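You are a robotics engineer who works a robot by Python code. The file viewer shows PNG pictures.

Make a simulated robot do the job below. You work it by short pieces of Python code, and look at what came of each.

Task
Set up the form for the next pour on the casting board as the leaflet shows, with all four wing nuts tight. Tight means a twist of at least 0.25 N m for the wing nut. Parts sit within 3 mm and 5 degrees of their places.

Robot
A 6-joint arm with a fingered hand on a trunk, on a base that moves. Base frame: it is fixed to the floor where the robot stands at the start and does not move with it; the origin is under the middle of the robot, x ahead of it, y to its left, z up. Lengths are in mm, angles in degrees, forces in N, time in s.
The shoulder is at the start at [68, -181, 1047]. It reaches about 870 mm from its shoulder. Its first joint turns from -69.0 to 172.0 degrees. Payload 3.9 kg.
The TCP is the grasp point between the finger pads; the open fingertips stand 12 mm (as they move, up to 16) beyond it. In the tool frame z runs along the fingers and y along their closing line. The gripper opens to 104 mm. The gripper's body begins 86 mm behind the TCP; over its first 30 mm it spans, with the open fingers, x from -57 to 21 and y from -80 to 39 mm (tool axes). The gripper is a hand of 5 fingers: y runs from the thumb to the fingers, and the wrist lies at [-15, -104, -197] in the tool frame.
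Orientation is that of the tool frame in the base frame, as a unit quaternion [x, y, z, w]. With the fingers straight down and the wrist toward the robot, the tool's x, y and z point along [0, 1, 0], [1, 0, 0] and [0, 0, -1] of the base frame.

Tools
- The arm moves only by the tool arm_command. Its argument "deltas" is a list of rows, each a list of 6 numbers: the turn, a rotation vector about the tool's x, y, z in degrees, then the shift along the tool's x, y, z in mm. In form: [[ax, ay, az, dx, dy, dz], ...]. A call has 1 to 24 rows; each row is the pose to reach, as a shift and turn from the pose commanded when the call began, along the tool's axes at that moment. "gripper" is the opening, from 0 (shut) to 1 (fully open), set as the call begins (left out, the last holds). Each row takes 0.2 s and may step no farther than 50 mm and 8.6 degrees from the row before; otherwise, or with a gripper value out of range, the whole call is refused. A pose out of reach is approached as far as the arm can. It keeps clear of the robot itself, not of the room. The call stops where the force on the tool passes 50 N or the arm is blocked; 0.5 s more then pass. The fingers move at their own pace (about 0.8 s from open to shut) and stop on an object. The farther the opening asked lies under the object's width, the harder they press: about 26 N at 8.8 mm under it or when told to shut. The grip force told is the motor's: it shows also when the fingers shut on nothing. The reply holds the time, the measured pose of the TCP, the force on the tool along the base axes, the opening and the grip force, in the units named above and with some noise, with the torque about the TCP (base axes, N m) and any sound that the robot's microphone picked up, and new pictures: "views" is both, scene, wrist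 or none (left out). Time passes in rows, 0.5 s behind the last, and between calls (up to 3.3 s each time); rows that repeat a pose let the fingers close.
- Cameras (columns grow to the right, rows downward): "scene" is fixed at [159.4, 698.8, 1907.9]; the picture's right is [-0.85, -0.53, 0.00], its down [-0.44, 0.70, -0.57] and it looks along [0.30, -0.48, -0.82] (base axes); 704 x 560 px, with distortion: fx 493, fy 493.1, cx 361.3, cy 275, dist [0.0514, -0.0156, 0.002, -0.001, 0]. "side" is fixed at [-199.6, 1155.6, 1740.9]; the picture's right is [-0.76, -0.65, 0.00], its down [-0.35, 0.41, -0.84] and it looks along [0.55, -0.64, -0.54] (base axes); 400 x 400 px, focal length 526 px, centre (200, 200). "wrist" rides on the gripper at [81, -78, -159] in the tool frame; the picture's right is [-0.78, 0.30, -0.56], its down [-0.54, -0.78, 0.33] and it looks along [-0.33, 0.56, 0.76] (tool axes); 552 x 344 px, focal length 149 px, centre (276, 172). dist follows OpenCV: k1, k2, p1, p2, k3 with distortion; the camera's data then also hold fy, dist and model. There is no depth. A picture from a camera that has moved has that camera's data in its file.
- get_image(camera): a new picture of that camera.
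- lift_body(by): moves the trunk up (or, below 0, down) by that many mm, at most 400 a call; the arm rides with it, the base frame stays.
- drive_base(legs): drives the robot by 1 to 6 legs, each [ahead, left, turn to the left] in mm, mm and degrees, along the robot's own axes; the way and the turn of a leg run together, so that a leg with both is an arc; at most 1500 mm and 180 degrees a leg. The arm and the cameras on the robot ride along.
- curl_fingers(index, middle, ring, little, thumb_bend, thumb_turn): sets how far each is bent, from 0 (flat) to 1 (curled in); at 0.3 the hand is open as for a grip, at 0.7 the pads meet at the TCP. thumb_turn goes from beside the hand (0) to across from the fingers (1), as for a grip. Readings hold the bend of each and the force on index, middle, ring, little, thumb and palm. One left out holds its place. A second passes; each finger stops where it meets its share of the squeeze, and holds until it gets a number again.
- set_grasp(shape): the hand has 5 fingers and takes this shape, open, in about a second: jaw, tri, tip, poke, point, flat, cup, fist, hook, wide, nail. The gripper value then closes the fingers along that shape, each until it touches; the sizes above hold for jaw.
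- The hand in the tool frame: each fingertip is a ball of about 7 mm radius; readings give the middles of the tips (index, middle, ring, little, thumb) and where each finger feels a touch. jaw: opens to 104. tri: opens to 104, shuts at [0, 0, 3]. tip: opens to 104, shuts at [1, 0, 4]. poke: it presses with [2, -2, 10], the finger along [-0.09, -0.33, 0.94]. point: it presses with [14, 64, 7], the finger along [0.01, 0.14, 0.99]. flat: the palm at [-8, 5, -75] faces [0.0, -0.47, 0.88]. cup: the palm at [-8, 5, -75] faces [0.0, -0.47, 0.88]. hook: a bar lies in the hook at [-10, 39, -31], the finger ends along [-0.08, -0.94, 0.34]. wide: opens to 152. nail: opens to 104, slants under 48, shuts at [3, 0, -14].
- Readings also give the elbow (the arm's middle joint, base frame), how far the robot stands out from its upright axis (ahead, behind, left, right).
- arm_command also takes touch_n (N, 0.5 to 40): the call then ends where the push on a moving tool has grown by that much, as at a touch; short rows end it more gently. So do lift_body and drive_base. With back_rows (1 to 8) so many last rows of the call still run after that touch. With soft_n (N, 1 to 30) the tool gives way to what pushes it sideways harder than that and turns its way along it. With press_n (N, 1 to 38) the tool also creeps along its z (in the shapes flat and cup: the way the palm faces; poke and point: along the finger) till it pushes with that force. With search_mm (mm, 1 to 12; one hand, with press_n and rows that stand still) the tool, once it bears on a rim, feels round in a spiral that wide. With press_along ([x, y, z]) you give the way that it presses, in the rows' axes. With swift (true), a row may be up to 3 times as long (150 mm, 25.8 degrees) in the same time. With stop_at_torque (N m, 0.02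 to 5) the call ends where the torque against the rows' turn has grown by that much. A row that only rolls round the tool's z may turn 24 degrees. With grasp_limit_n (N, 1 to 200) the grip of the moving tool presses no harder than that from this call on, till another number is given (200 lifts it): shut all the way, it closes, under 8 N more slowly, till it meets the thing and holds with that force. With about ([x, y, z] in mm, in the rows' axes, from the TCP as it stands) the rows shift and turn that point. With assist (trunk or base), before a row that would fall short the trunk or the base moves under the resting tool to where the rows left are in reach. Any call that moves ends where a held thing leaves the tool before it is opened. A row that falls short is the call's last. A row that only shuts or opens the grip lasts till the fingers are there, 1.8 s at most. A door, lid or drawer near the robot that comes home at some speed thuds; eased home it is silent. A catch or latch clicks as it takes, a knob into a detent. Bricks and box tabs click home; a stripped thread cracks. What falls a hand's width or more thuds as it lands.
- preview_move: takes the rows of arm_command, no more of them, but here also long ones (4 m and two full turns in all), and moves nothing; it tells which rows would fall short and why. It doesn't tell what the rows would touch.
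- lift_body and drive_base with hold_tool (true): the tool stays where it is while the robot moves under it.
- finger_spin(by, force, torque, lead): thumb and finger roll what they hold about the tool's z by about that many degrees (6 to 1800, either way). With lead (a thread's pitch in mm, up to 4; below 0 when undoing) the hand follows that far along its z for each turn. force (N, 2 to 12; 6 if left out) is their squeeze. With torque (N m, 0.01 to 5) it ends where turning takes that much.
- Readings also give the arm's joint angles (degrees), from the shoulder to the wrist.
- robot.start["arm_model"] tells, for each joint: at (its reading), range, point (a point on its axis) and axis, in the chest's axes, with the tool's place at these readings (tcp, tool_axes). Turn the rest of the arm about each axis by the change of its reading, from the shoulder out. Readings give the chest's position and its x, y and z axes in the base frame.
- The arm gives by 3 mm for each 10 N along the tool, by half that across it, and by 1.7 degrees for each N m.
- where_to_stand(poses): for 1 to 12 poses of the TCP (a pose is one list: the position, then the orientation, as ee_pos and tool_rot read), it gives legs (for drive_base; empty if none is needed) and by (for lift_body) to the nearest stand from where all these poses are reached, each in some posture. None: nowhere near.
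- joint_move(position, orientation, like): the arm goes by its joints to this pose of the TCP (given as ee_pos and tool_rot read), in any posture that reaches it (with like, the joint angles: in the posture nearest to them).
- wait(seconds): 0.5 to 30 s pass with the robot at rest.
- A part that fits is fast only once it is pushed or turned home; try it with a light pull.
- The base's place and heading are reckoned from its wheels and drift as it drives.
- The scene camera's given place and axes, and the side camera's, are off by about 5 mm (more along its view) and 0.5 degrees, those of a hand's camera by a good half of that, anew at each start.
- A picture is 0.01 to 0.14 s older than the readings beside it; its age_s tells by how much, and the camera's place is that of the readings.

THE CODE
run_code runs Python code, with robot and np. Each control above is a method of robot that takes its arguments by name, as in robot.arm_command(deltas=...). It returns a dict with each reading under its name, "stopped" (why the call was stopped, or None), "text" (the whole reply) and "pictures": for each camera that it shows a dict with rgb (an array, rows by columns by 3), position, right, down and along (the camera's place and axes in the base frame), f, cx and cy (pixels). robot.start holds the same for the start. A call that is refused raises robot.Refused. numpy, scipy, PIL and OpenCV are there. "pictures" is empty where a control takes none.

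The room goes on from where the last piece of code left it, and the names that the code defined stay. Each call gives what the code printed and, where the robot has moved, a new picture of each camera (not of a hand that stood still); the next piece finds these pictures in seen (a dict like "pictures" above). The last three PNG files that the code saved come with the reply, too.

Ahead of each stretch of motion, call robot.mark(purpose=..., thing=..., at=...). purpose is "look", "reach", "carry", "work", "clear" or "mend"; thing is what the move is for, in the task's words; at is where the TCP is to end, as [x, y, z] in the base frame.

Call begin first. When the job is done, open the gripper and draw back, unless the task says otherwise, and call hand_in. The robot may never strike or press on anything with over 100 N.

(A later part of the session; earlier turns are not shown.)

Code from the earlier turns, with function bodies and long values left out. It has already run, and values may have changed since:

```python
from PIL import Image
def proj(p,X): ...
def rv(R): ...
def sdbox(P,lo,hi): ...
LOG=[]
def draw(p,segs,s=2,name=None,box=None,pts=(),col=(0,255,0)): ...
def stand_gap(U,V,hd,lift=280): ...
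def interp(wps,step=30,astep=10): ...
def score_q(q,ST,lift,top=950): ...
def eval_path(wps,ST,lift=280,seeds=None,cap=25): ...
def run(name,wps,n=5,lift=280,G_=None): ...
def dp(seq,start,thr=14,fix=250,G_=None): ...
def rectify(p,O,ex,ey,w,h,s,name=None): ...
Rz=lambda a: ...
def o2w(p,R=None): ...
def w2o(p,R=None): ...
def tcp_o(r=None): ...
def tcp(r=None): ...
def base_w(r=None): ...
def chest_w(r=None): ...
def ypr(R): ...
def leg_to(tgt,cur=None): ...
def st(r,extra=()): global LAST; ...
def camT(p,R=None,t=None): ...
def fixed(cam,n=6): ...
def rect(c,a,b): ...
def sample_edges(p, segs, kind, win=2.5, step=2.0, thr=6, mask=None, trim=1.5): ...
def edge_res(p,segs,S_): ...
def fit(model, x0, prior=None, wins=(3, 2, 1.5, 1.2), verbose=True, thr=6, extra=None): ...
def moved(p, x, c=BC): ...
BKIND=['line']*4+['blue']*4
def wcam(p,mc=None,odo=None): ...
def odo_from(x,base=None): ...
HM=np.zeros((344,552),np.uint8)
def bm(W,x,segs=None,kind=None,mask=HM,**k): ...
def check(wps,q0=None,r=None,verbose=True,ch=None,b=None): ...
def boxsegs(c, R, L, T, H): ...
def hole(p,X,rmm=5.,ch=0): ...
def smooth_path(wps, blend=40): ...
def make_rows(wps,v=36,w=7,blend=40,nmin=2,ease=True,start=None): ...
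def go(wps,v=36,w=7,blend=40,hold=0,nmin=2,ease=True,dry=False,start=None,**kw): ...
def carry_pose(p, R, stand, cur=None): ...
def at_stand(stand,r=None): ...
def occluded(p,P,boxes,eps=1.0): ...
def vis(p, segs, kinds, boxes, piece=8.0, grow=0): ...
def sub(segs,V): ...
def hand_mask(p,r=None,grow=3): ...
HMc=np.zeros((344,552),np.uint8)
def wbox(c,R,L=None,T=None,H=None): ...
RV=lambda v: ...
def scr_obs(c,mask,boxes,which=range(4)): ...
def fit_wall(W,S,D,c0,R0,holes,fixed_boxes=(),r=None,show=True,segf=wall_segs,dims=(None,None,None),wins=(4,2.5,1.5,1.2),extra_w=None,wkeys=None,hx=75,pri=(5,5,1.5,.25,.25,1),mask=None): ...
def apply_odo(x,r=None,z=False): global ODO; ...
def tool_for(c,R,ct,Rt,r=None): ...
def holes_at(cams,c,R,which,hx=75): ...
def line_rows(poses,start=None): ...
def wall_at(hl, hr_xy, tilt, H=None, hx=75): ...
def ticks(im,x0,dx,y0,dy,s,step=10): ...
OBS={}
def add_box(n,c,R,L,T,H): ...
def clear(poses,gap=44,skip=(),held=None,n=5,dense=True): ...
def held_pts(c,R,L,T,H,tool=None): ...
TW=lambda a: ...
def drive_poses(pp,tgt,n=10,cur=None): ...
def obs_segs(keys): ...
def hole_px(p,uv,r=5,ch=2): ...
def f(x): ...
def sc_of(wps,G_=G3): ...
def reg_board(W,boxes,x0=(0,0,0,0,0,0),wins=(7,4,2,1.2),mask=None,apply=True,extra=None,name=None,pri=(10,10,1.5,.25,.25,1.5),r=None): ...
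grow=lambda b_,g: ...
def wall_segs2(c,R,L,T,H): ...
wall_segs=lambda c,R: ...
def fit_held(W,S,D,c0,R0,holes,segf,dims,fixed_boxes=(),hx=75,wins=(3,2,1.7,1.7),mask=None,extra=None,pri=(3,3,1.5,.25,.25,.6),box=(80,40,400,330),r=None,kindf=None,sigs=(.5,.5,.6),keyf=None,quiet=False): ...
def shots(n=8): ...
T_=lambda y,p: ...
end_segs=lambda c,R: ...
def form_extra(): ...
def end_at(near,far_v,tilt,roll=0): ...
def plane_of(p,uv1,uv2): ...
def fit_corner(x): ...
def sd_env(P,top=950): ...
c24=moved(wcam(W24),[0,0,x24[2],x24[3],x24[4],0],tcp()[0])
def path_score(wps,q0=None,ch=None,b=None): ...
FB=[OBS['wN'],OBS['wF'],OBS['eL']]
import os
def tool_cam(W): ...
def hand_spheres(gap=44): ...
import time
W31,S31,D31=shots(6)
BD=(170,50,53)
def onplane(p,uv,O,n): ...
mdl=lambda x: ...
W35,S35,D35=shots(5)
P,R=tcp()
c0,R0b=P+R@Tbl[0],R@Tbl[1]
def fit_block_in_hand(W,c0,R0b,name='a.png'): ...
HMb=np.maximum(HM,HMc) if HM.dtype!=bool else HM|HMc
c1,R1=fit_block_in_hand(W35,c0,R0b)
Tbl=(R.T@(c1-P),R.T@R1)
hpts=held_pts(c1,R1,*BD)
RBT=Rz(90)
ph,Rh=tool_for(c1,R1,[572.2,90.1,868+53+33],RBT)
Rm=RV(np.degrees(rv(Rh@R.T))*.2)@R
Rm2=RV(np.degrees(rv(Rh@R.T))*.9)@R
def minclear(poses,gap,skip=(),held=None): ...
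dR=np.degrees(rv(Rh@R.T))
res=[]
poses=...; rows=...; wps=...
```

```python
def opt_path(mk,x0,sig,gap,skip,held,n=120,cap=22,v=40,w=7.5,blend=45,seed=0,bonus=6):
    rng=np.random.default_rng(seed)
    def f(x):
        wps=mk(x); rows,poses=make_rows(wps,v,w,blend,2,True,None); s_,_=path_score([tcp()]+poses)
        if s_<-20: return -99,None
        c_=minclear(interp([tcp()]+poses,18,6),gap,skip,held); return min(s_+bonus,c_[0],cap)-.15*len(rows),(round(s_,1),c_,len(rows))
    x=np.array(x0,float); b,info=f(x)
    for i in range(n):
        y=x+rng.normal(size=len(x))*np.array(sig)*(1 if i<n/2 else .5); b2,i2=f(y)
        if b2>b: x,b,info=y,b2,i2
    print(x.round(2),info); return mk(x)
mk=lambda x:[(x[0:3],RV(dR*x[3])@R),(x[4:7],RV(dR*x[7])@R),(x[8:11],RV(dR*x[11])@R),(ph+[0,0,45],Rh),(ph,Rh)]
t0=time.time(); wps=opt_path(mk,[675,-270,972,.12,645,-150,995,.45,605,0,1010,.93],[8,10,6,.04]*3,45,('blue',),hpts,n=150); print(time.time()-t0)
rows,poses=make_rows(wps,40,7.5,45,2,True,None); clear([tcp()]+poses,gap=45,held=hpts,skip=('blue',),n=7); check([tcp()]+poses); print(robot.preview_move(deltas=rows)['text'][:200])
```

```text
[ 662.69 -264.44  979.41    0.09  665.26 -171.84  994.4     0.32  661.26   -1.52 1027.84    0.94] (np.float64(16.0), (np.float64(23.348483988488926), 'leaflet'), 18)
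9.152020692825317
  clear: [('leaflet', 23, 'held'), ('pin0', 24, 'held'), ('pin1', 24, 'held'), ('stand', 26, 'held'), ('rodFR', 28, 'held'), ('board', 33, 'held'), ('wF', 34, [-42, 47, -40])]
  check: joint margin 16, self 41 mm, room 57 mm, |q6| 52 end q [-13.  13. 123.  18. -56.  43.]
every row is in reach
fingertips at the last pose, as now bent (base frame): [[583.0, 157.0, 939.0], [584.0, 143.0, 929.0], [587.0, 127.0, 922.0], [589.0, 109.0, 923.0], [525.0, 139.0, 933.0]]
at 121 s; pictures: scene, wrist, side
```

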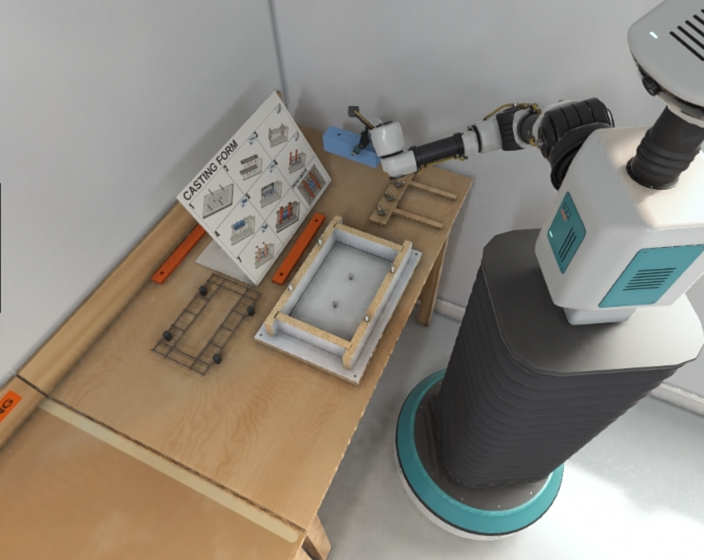

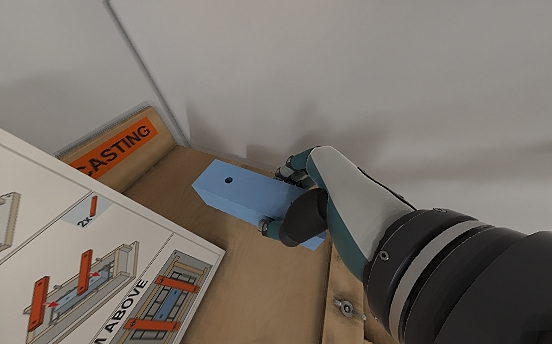

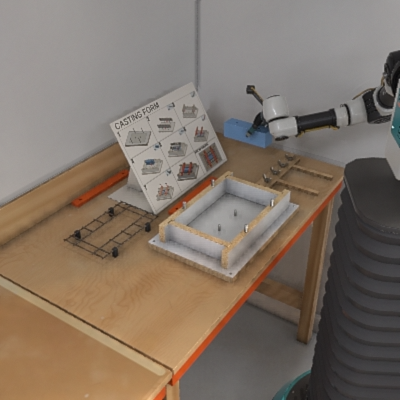

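```python
st(robot.arm_command(deltas=rows+[rows[-1]]))
W36,S36,D36=shots(8); P,R=tcp(); c0,R0b=P+R@Tbl[0],R@Tbl[1]; print(c0,np.degrees(rv(R0b@RBT.T)))
sgs=list(boxsegs(c0,R0b,*BD).values())+obs_segs(['wN','wF','eL','eR','pin0','pin1'])
draw(wcam(W36),sgs,2.6,'a.png'); Image.fromarray(np.hstack([draw(S36,sgs,6,None,(270,220,420,370)),draw(D36,sgs,6,None,(150,140,300,290))])).save('b.png'); print(len(FB),FB[2][0])
```

```text
stop: None | t 124.8 | tcp [576.8  72.6 937.5] ypr [ 7.9  36.23 -4.08] | F [-0.3, 0.9, -2.9] M [-0.03, 0.02, 0.0] | gap 36.6 grip 25.8 [13.2, 6.6, 4.7, 1.4, 26.0, 0.1] | q [-13.6, 12.5, 0.0, 122.8, 17.4, -56.2, 42.5] | base [101.   49.1  30. ]
    touch : [[6.0, 22.9, 3.6], [-10.7, 21.1, 4.6], [-26.9, 19.3, 1.2], [-41.1, 18.2, -11.6], [-1.7, -28.1, 2.5]]
    joints allow a turn about the tool's z of : [30.0, -160.0]
[572.68  90.74 951.04] [-0.17 -0.21  0.34]
3 [572.8  239.4  894.75]
at 125 s; pictures: scene, wrist, side, a.png, b.png
```

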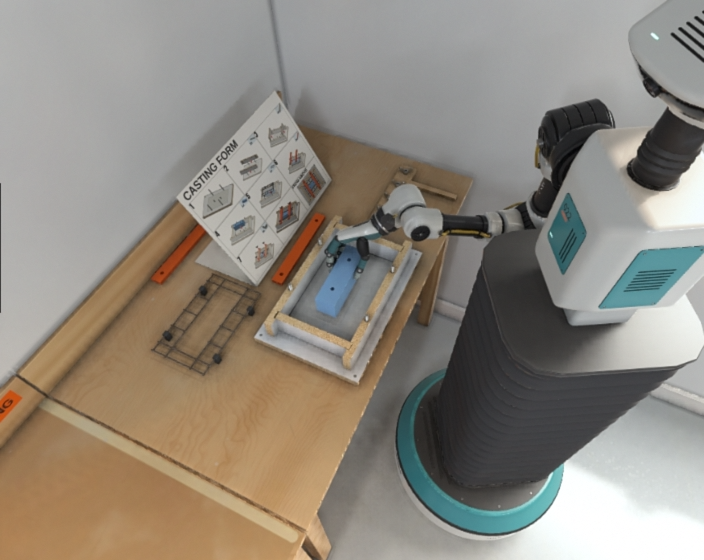

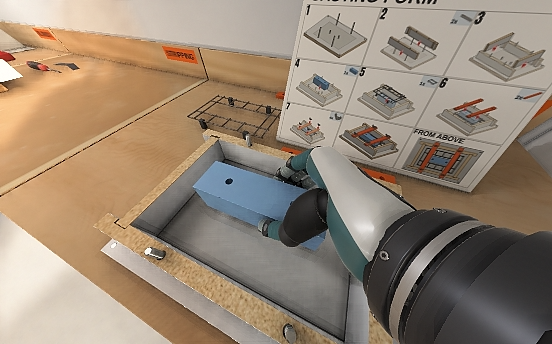

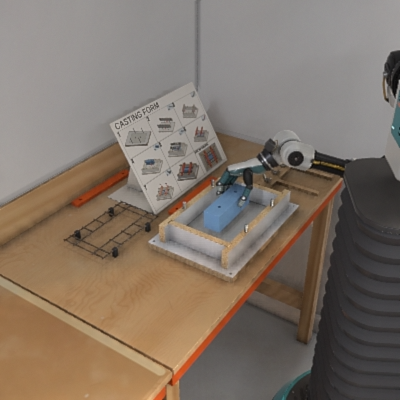

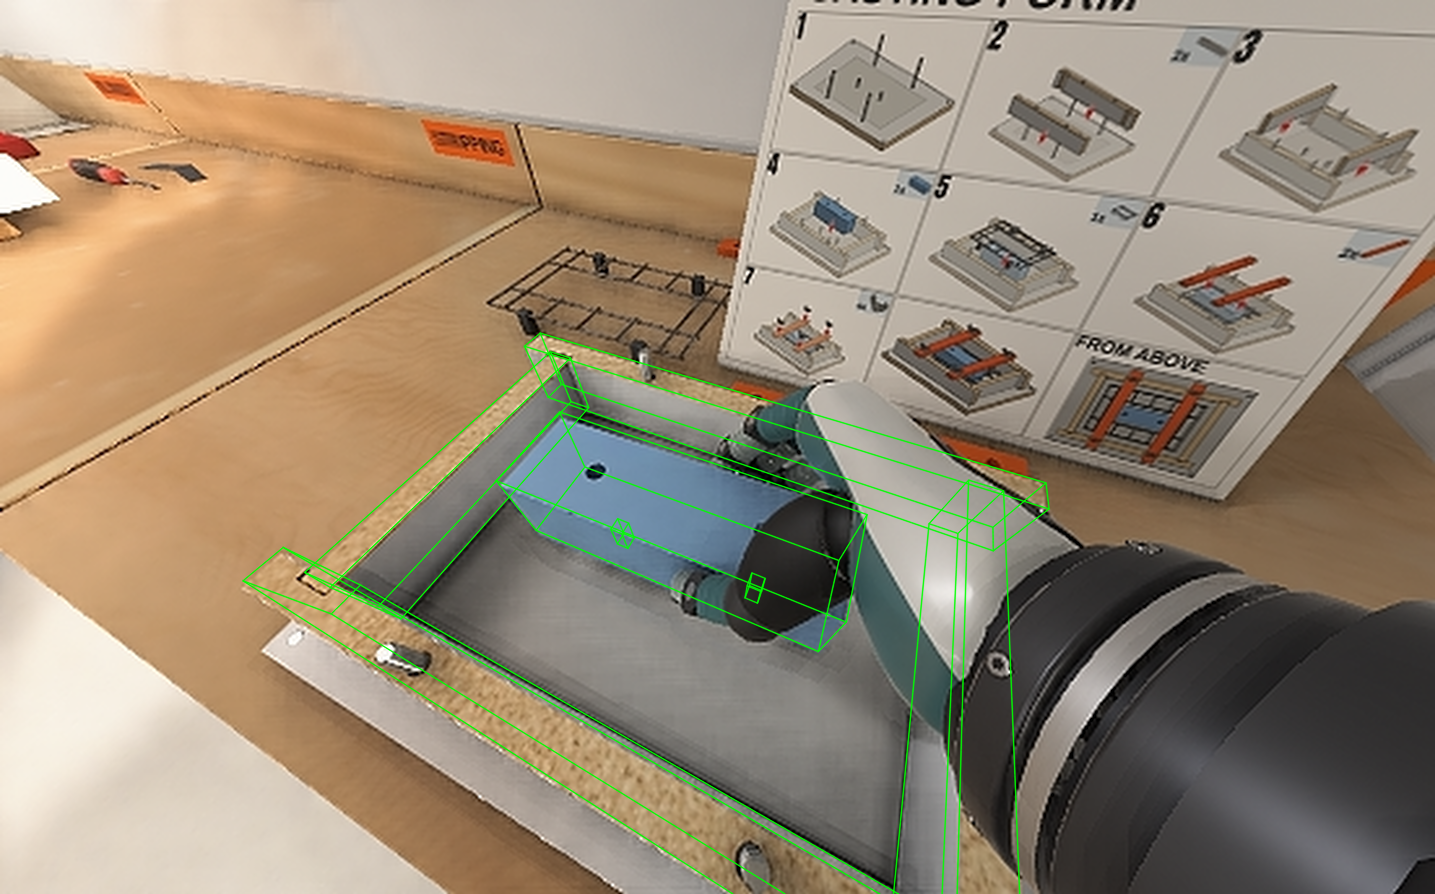

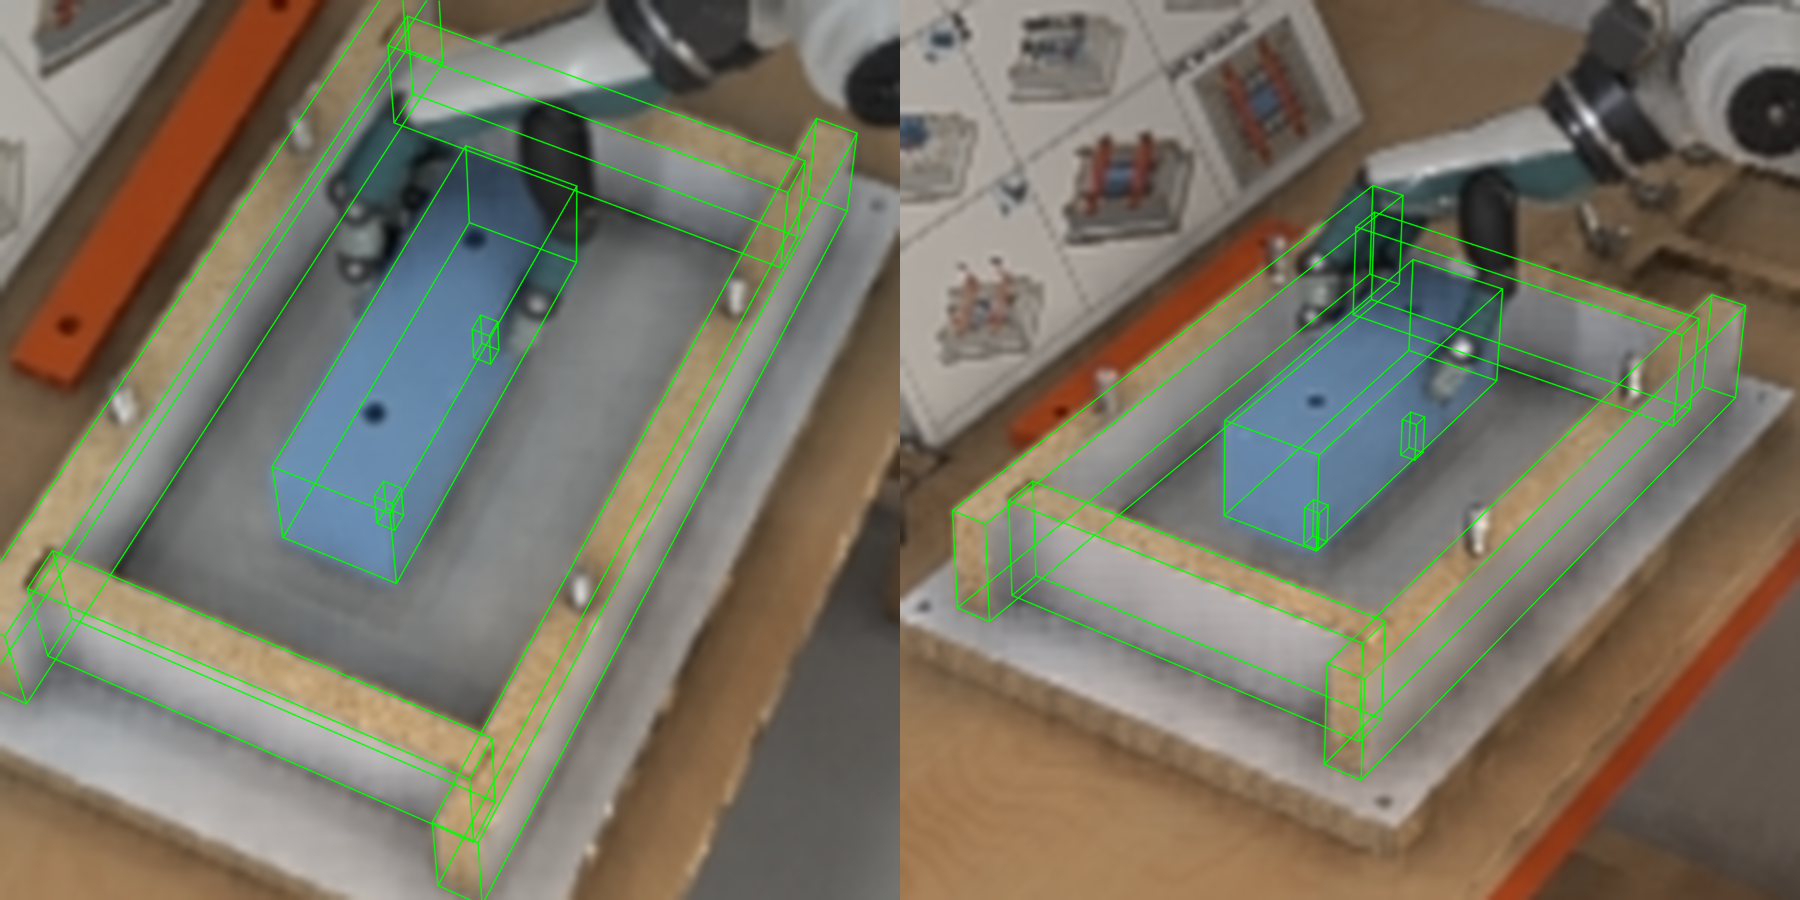

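```python
FB=FB[:3]+[OBS['eR']]
segB=lambda c,R:boxsegs(c,R,*BD)
def blk_holes(W,S,D,c,R):
    hs=[('W',1,hole_px(W,proj(wcam(W),c+R@[45,0,0])[0],6))]
    for k,cm,ss in(('S',S,(1,-1)),('D',D,(1,))):
        for s_ in ss: hs.append((k,s_,hole_px(cm,proj(cm,c+R@[s_*45,0,0])[0],3)))
    return hs
hs=blk_holes(W36,S36,D36,c0,R0b); print(hs)
x36,c2,R2=fit_held(W36,S36,D36,c0,R0b,hs,segB,BD,FB,hx=45,extra=form_extra(),mask=HMb,kindf=lambda k:'chroma',box=(80,90,400,344))
print(c2,np.degrees(rv(R2@RBT.T)),[ (c2+R2@[s_*45,0,-53]).round(1) for s_ in(1,-1)])
sp=[(np.array([572.2,v,868.]),np.array([572.2,v,888.])) for v in(135.1,45.1)]
Image.fromarray(np.hstack([draw(S31,sp,14,None,(320,262,365,320)),draw(D31,sp,14,None,(200,195,255,253))])).save('c.png')
```

```text
[('W', 1, array([228.57, 180.96])), ('S', 1, array([332.03, 288.37])), ('S', -1, array([348.67, 259.18])), ('D', 1, array([218.9 , 206.46]))]
x [ 1.2   0.15  1.18 -0.13  0.28 -0.19  1.35  0.75 -1.7  -1.46  0.48 -0.11] sd [0.04 0.21 0.15 0.08 0.04 0.02 0.15 0.22 0.28 0.26 0.2  0.12]
   edges [(0, 25, 0.05), (1, 32, -0.07), (2, 105, -0.51), (3, 28, -0.11), (7, 79, 0.26), (8, 8, -0.15), (9, 105, 0.11), (10, 113, -0.04), (12, 5, -1.6), (15, 38, -0.11), (16, 32, -0.03), (17, 3, -0.08), (19, 2, -0.42)]
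   edges [(0, 3, -0.17), (1, 27, 0.04), (2, 35, -0.04), (3, 17, -0.02), (5, 11, -0.16), (6, 7, 0.12)]
   pts [[0.04, -0.02]]
   edges [(0, 4, -0.08), (1, 15, 0.02), (2, 20, 0.08), (4, 3, 0.54), (5, 9, 0.1), (6, 3, -0.2), (7, 5, -0.07)]
   pts [[-0.12, 0.02], [0.03, 0.13]]
   edges [(1, 12, 0.09), (2, 20, -0.12), (4, 2, -1.56), (5, 7, 0.05), (7, 7, -0.13)]
   pts [[-0.33, -0.03]]
[['tp', 'tm', 'bp', 'te1', 'te0', 'v1p', 'v0p'], ['tp', 'tm', 'bp', 'te1', 'te0', 'be1', 'v1p', 'v1m', 'v0p'], ['tp', 'tm', 'bp', 'te1', 'te0', 'be1', 'v1p', 'v1m', 'v0p']]
[574.03  91.49 949.34] [-1.63  0.27  0.24] [array([573.6, 135. , 895.1]), array([574. ,  45. , 897.6])]
at 125 s; pictures: a.png, b.png, c.png
```

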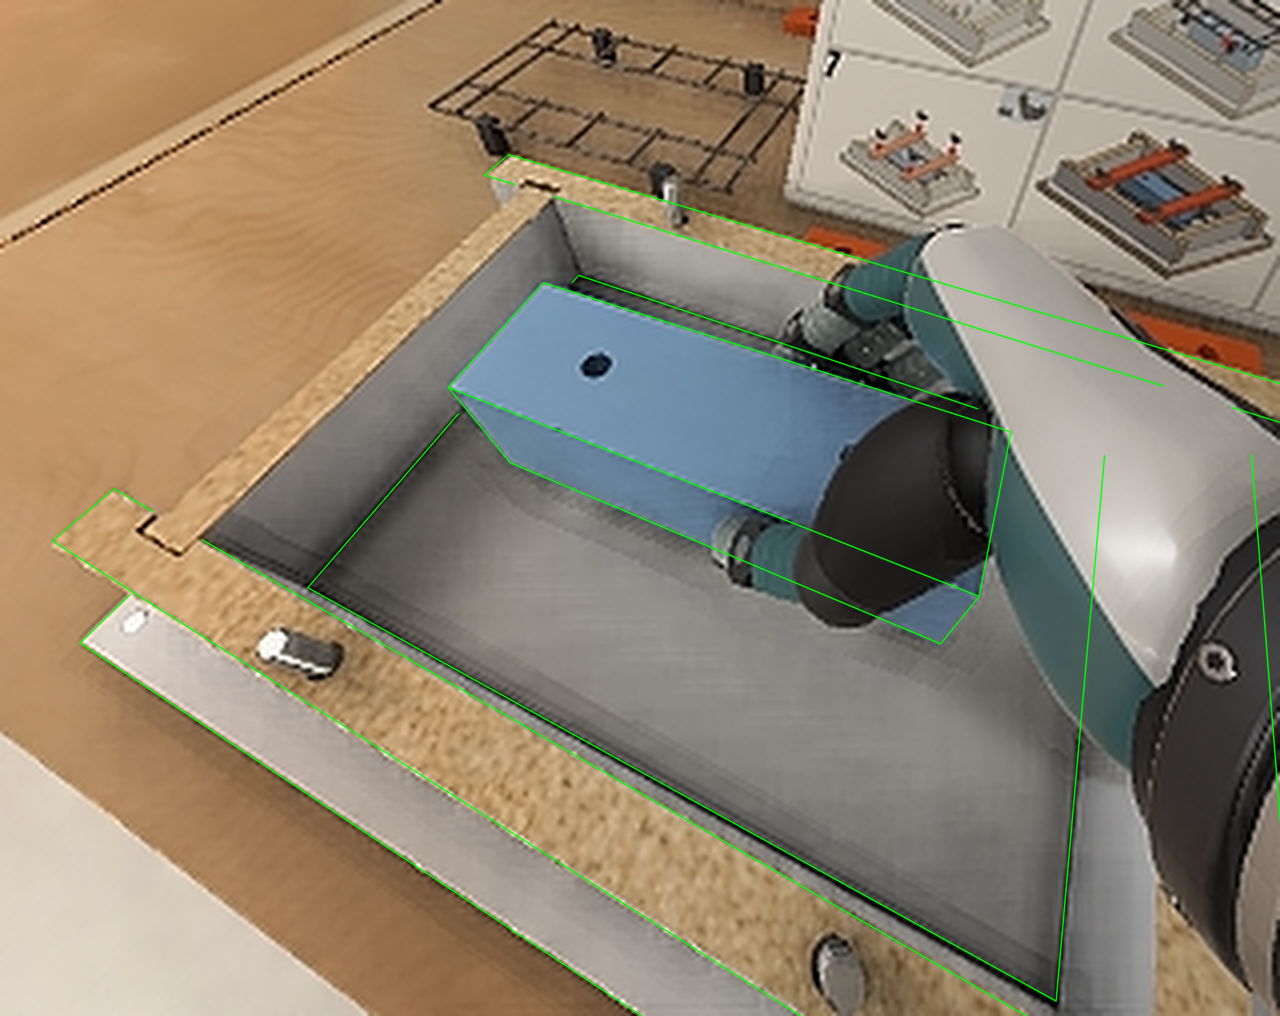

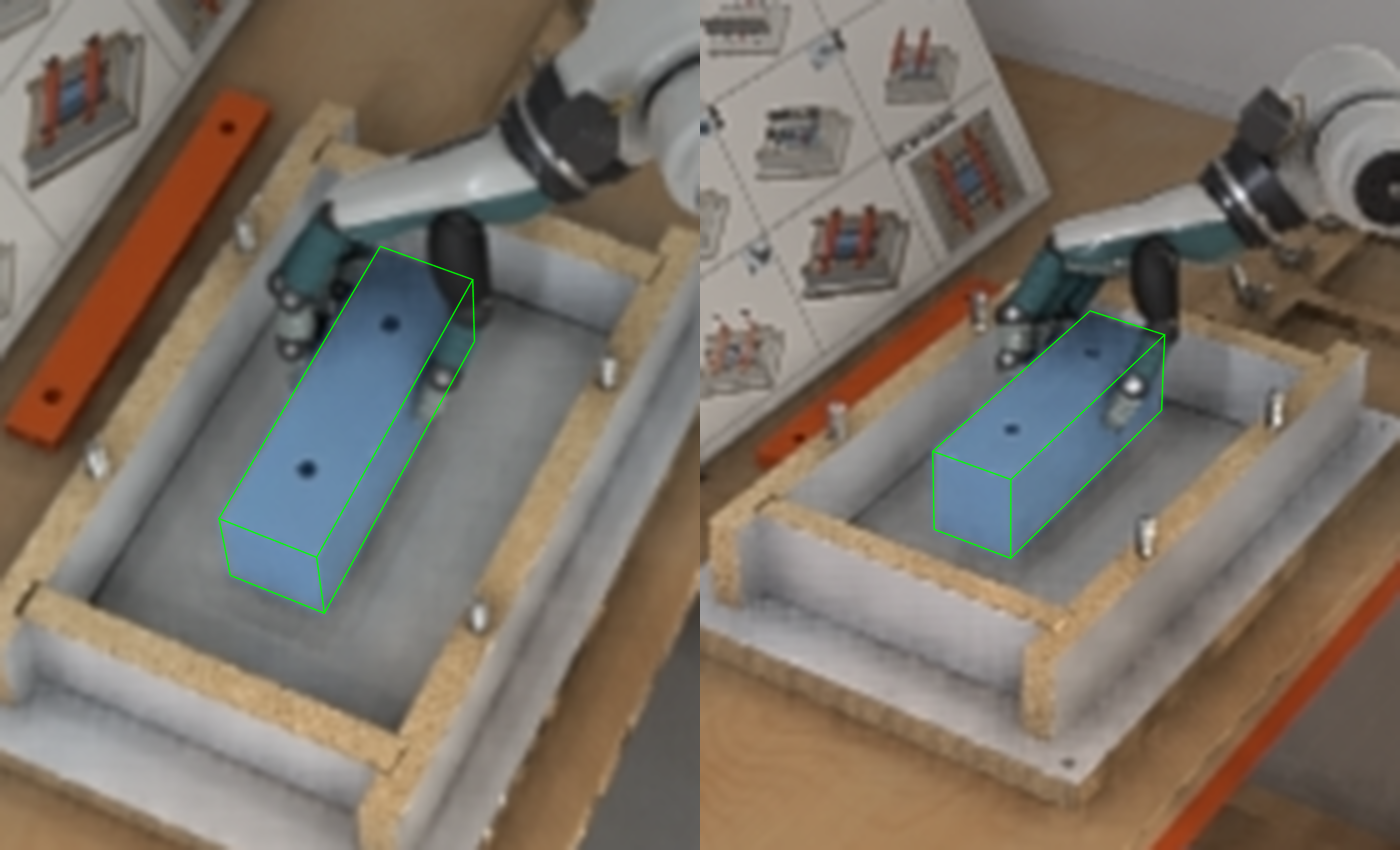

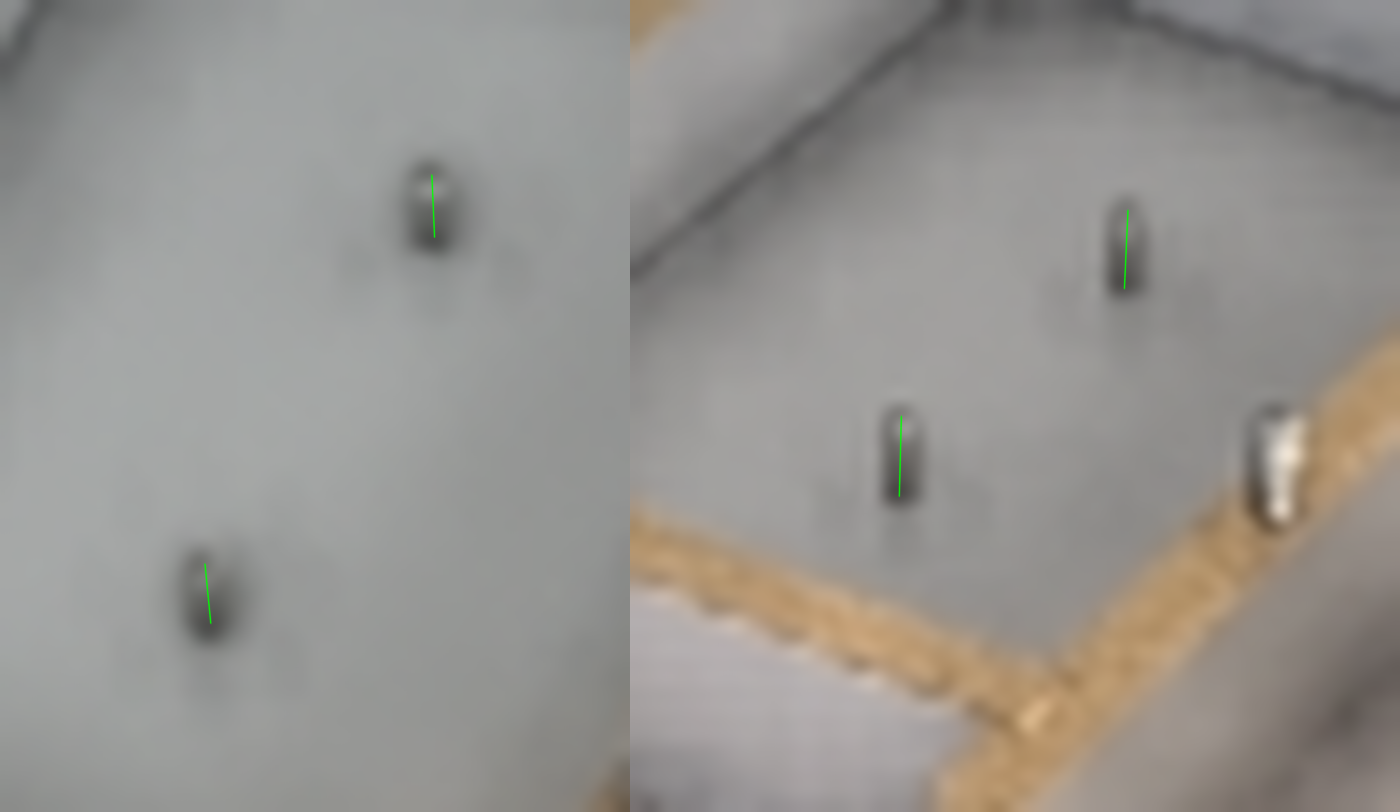

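```python
apply_odo(x36); P,R=tcp(); Tbl=(R.T@(c2-P),R.T@R2)
pt,Rt=tool_for(c2,R2,[572.3,90.1,868+53+24],RBT)
st(robot.arm_command(deltas=line_rows([(P*.4+pt*.6,RV(np.degrees(rv(Rt@R.T))*.7)@R),(pt,Rt),(pt,Rt)])))
W37,S37,D37=shots(8); P,R=tcp(); c0,R0b=P+R@Tbl[0],R@Tbl[1]
x37,c3,R3=fit_held(W37,S37,D37,c0,R0b,blk_holes(W37,S37,D37,c0,R0b),segB,BD,FB,hx=45,extra=form_extra(),mask=HMb,kindf=lambda k:'chroma',box=(80,90,400,344),quiet=True)
print(x37.round(2),c3,np.degrees(rv(R3@RBT.T)),[ (c3+R3@[s_*45,0,-53]).round(1) for s_ in(1,-1)]); os.remove('a.png'); os.remove('b.png')
```

```text
stop: None | t 125.8 | tcp [574.3  70.9 932.9] ypr [ 7.46 37.62 -4.8 ] | F [-1.0, -0.3, -3.5] M [-0.07, 0.0, -0.02] | gap 36.6 grip 26.1 [13.2, 6.4, 4.3, 2.3, 26.4, 0.0] | q [-14.9, 12.7, 0.0, 122.3, 17.8, -53.0, 43.0] | base [102.2  50.8  29.8]
    touch : [[6.0, 22.9, 4.6], [-10.4, 21.0, 4.1], [-26.7, 19.2, 1.2], [-43.4, 18.0, -12.4], [-0.6, -28.4, 3.4]]
    joints allow a turn about the tool's z of : [30.0, -160.0]
[ 1.03 -0.06  2.68  0.1   0.1  -0.03  1.52  1.34  0.11 -0.32 -0.13 -0.15] [572.02  90.72 945.3 ] [-0.49 -0.24 -0.59] [array([572.7, 135.3, 891.9]), array([571.8,  45.3, 892.7])]
at 126 s; pictures: scene, wrist, side
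```

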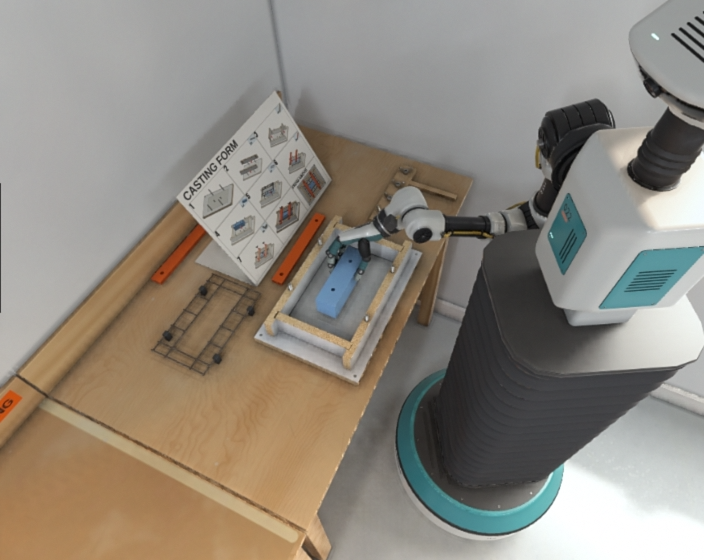

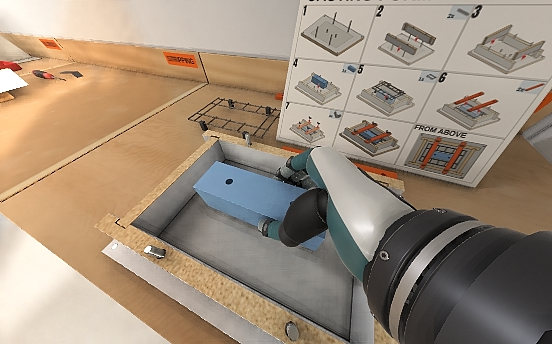

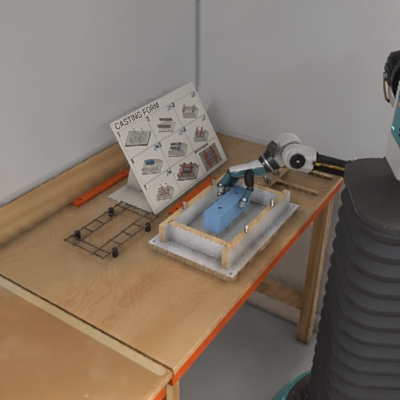

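```python
P,R=tcp(); Rc=Rz(0.35)@R
poses=[(P+[0,-.1,-d],Rc) for d in(2,4,6,8,11,15,19,22,24,26,28)]
clear([poses[-1]],gap=66,skip=('blue',),dense=False); check([tcp()]+poses)
st(robot.arm_command(deltas=line_rows(poses),touch_n=6))
W38,S38,D38=shots(8); Pn,Rn=tcp(); print(Pn-P); c0,R0b=c3+(Pn-P),R3
x38,c4,R4=fit_held(W38,S38,D38,c0,R0b,blk_holes(W38,S38,D38,c0,R0b),segB,BD,FB,hx=45,extra=form_extra(),mask=HMb,kindf=lambda k:'chroma',box=(80,90,400,344),quiet=True)
print(x38.round(2),c4,np.degrees(rv(R4@RBT.T)),[ (c4+R4@[s_*45,0,-53]).round(1) for s_ in(1,-1)])
```

```text
clear: [('wF', 15, [-42, 58, -40]), ('board', 15, [-28, 40, 0]), ('rodFR', 22, [-42, 58, -40]), ('eR', 26, [-41, -9, -100]), ('table', 33, [-28, 40, 0])]
  check: joint margin 22, self 40 mm, room 40 mm, |q6| 48 end q [-15.  13. 118.  19. -48.  41.]
stop: stopped in row 11: the force on the tool changed by as much as was asked; the commanded pose now lies on the row's line, as far along as the tool got | t 129.0 | tcp [573.9  71.1 908.8] ypr [ 7.8  37.74 -4.5 ] | F [-0.7, 0.1, -1.6] M [-0.02, 0.03, -0.01] | gap 36.7 grip 26.1 [13.6, 6.7, 4.3, 1.3, 25.8, 0.1] | q [-15.4, 12.2, 0.0, 118.5, 19.2, -49.2, 40.5] | base [102.2  50.8  29.8]
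    touch : [[6.1, 22.1, 3.5], [-10.8, 21.1, 4.1], [-27.4, 18.3, 0.8], [-43.4, 16.8, -11.4], [-0.2, -28.2, 3.0]]
    joints allow a turn about the tool's z of : [30.0, -160.0]
    stopped in row 11 : the force on the tool changed by as much as was asked; the commanded pose now lies on the row's line, as far along as the tool got
[ -0.47   0.26 -24.1 ]
[-0.04  1.33  0.48  0.06  0.26  0.01  0.12 -1.76  0.26  0.79  0.42  0.59] [571.67  89.23 921.46] [0.29 0.18 0.  ] [array([571.5, 134.5, 868.7]), array([571.5,  44.5, 868.2])]
at 129 s; pictures: scene, wrist, side, a.png, b.png
```

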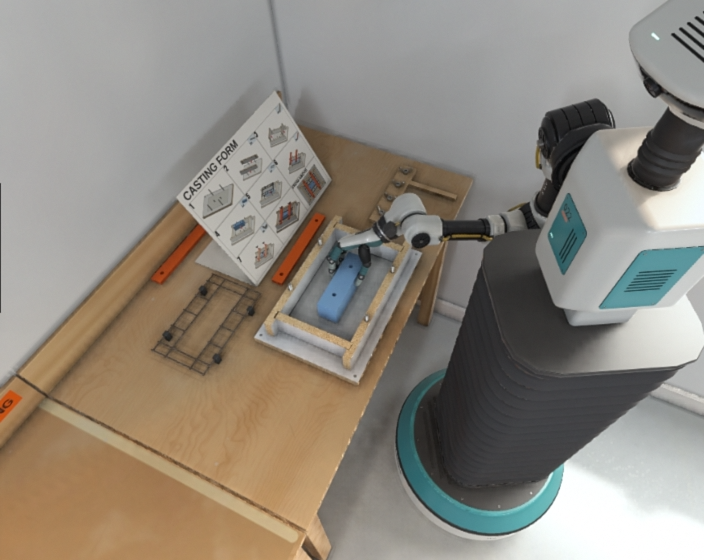

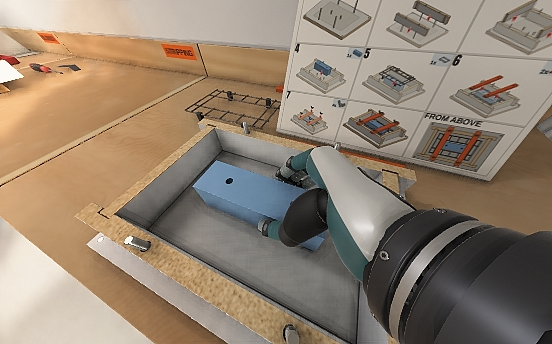

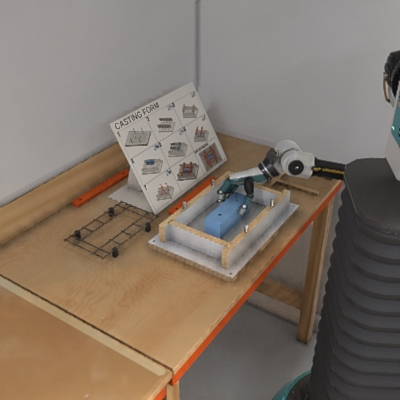

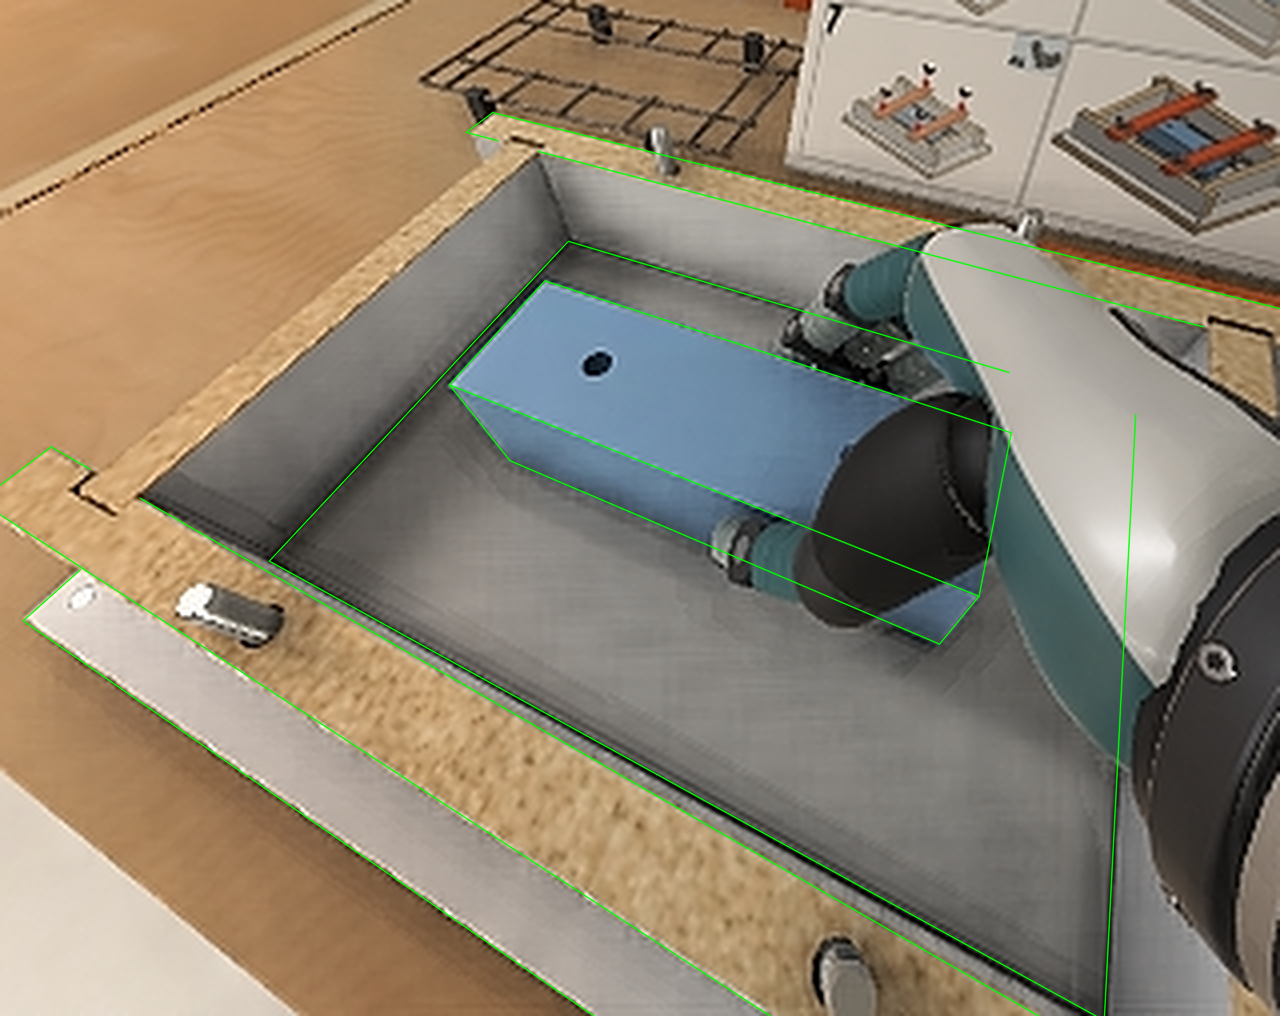

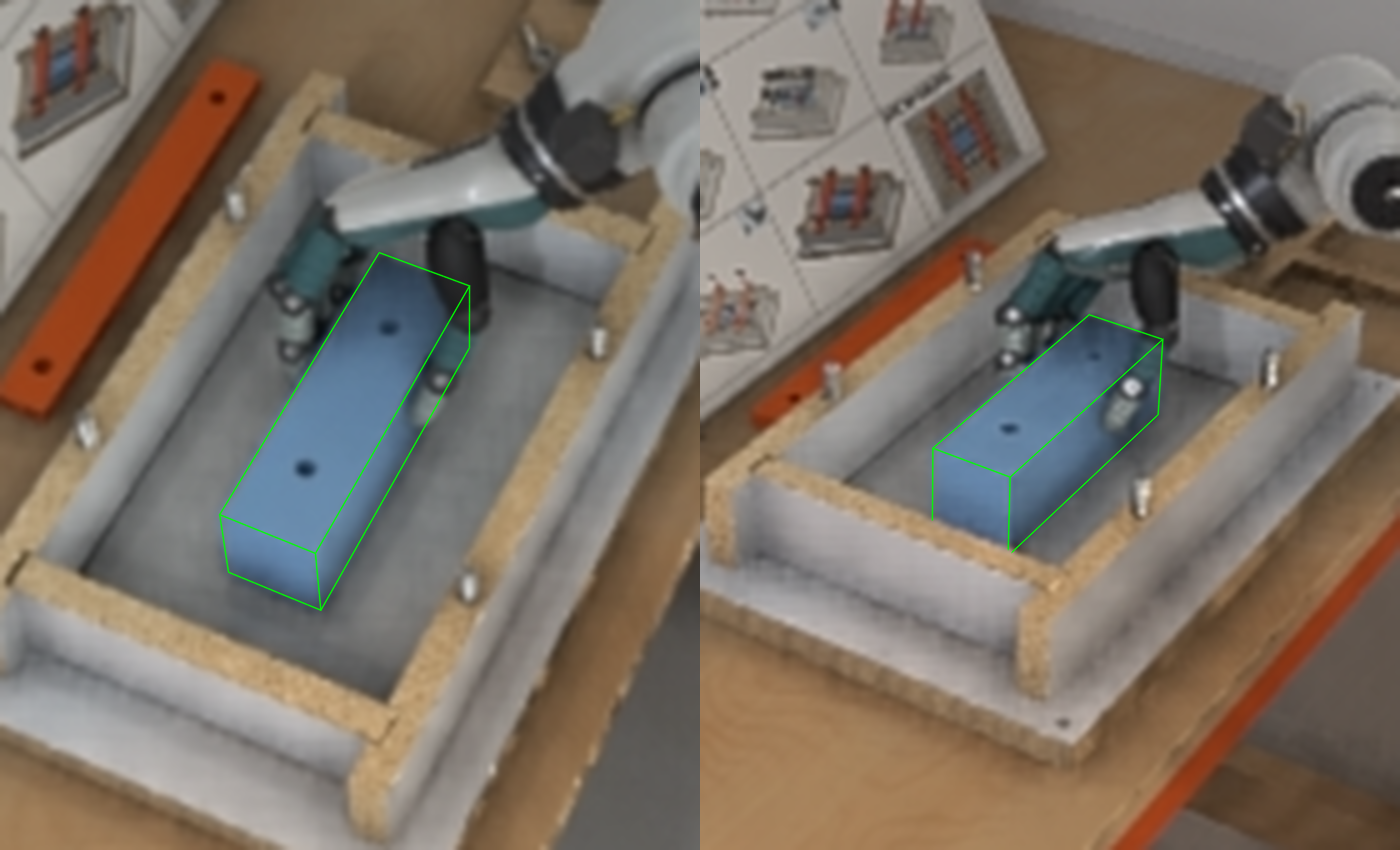

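```python
add_box('blue',[571.8,89.6,921.3],RBT,*BD); FB=FB[:4]+[OBS['blue']]
# c36: wrist camera of W36 registered on the form
r36=LOG[-3]; print(r36['t'])
import copy
def cam_at(W,r,x=None,odo=None):
    c=wcam(W,odo=odo); return c if x is None else moved(c,x,o2w(*tcp_o(r))[0])
c36=cam_at(W36,r36,np.r_[0,0,x36[2],x36[3],x36[4],0])
O=np.array([925,440,875.]); ims=[]
for cm in(S31,D31,c36,c24):
    im=rectify(cm,O,np.array([0,-1,0.]),np.array([-1,0,0.]),290,200,3); ims.append(ticks(im,440,-1,925,-1,3,20))
Image.fromarray(np.vstack([np.hstack(ims[:2]),np.hstack(ims[2:])])).save('a.png')
```

```text
124.8
at 129 s; pictures: a.png
```

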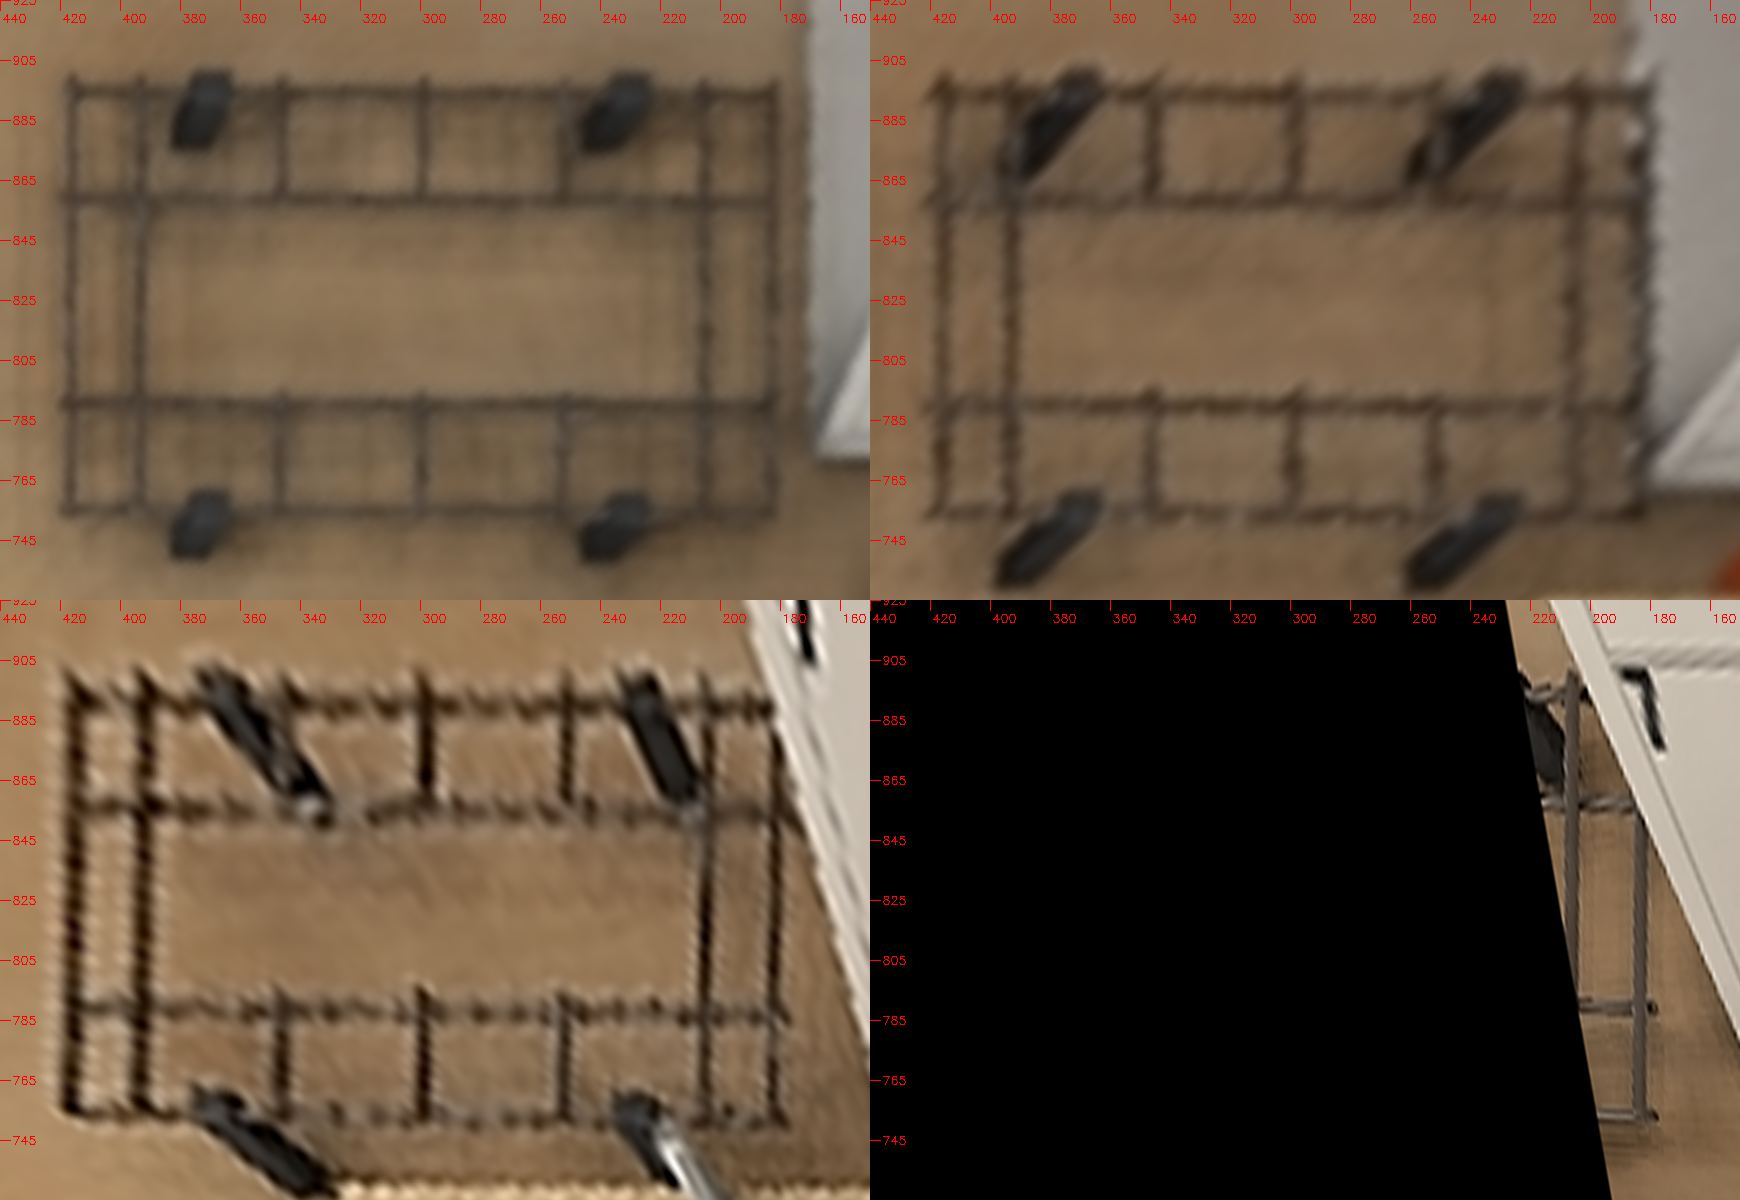

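```python
seen_=set()
for r in [robot.start]+LOG:
    if max(r['finger forces'])<1:
        k=round(r['finger_gap'])
        if k in seen_: continue
        seen_.add(k); print(r['finger_gap'],r['bend'],r['fingertips'])
print(set(BKIND))
```

```text
103.7 [0.3, 0.3, 0.3, 0.3, 0.3, 0.97] [[6.3, 58.2, 3.0], [-10.7, 58.9, 4.4], [-28.8, 59.0, -0.5], [-43.6, 57.4, -19.6], [0.6, -58.9, 2.1]]
41.9 [0.54, 0.53, 0.53, 0.53, 0.54, 1.0] [[5.1, 27.5, 3.4], [-11.4, 29.1, 3.6], [-27.4, 29.1, 0.4], [-42.9, 30.9, -12.1], [0.2, -28.7, 2.8]]
36.2 [0.55, 0.56, 0.56, 0.56, 0.56, 1.0] [[5.9, 26.0, 3.6], [-10.5, 25.7, 3.8], [-27.4, 26.6, 0.5], [-43.0, 28.3, -11.0], [0.3, -27.1, 2.8]]
40.5 [0.54, 0.55, 0.55, 0.55, 0.54, 1.0] [[5.9, 27.2, 3.6], [-10.9, 26.9, 4.1], [-27.4, 27.0, -0.2], [-42.4, 29.1, -11.9], [-0.4, -27.6, 2.8]]
34.1 [0.56, 0.57, 0.57, 0.57, 0.57, 1.0] [[5.9, 25.4, 3.5], [-10.4, 23.9, 3.7], [-27.4, 24.7, -0.1], [-43.3, 25.6, -12.0], [0.4, -25.8, 3.2]]
66.5 [0.44, 0.45, 0.45, 0.45, 0.45, 0.99] [[5.4, 40.8, 4.1], [-11.1, 40.2, 4.1], [-27.5, 39.7, 1.0], [-42.0, 42.3, -11.8], [0.6, -41.3, 3.0]]
{'line', 'blue'}
at 129 s; pictures: none, as the robot has not moved
```

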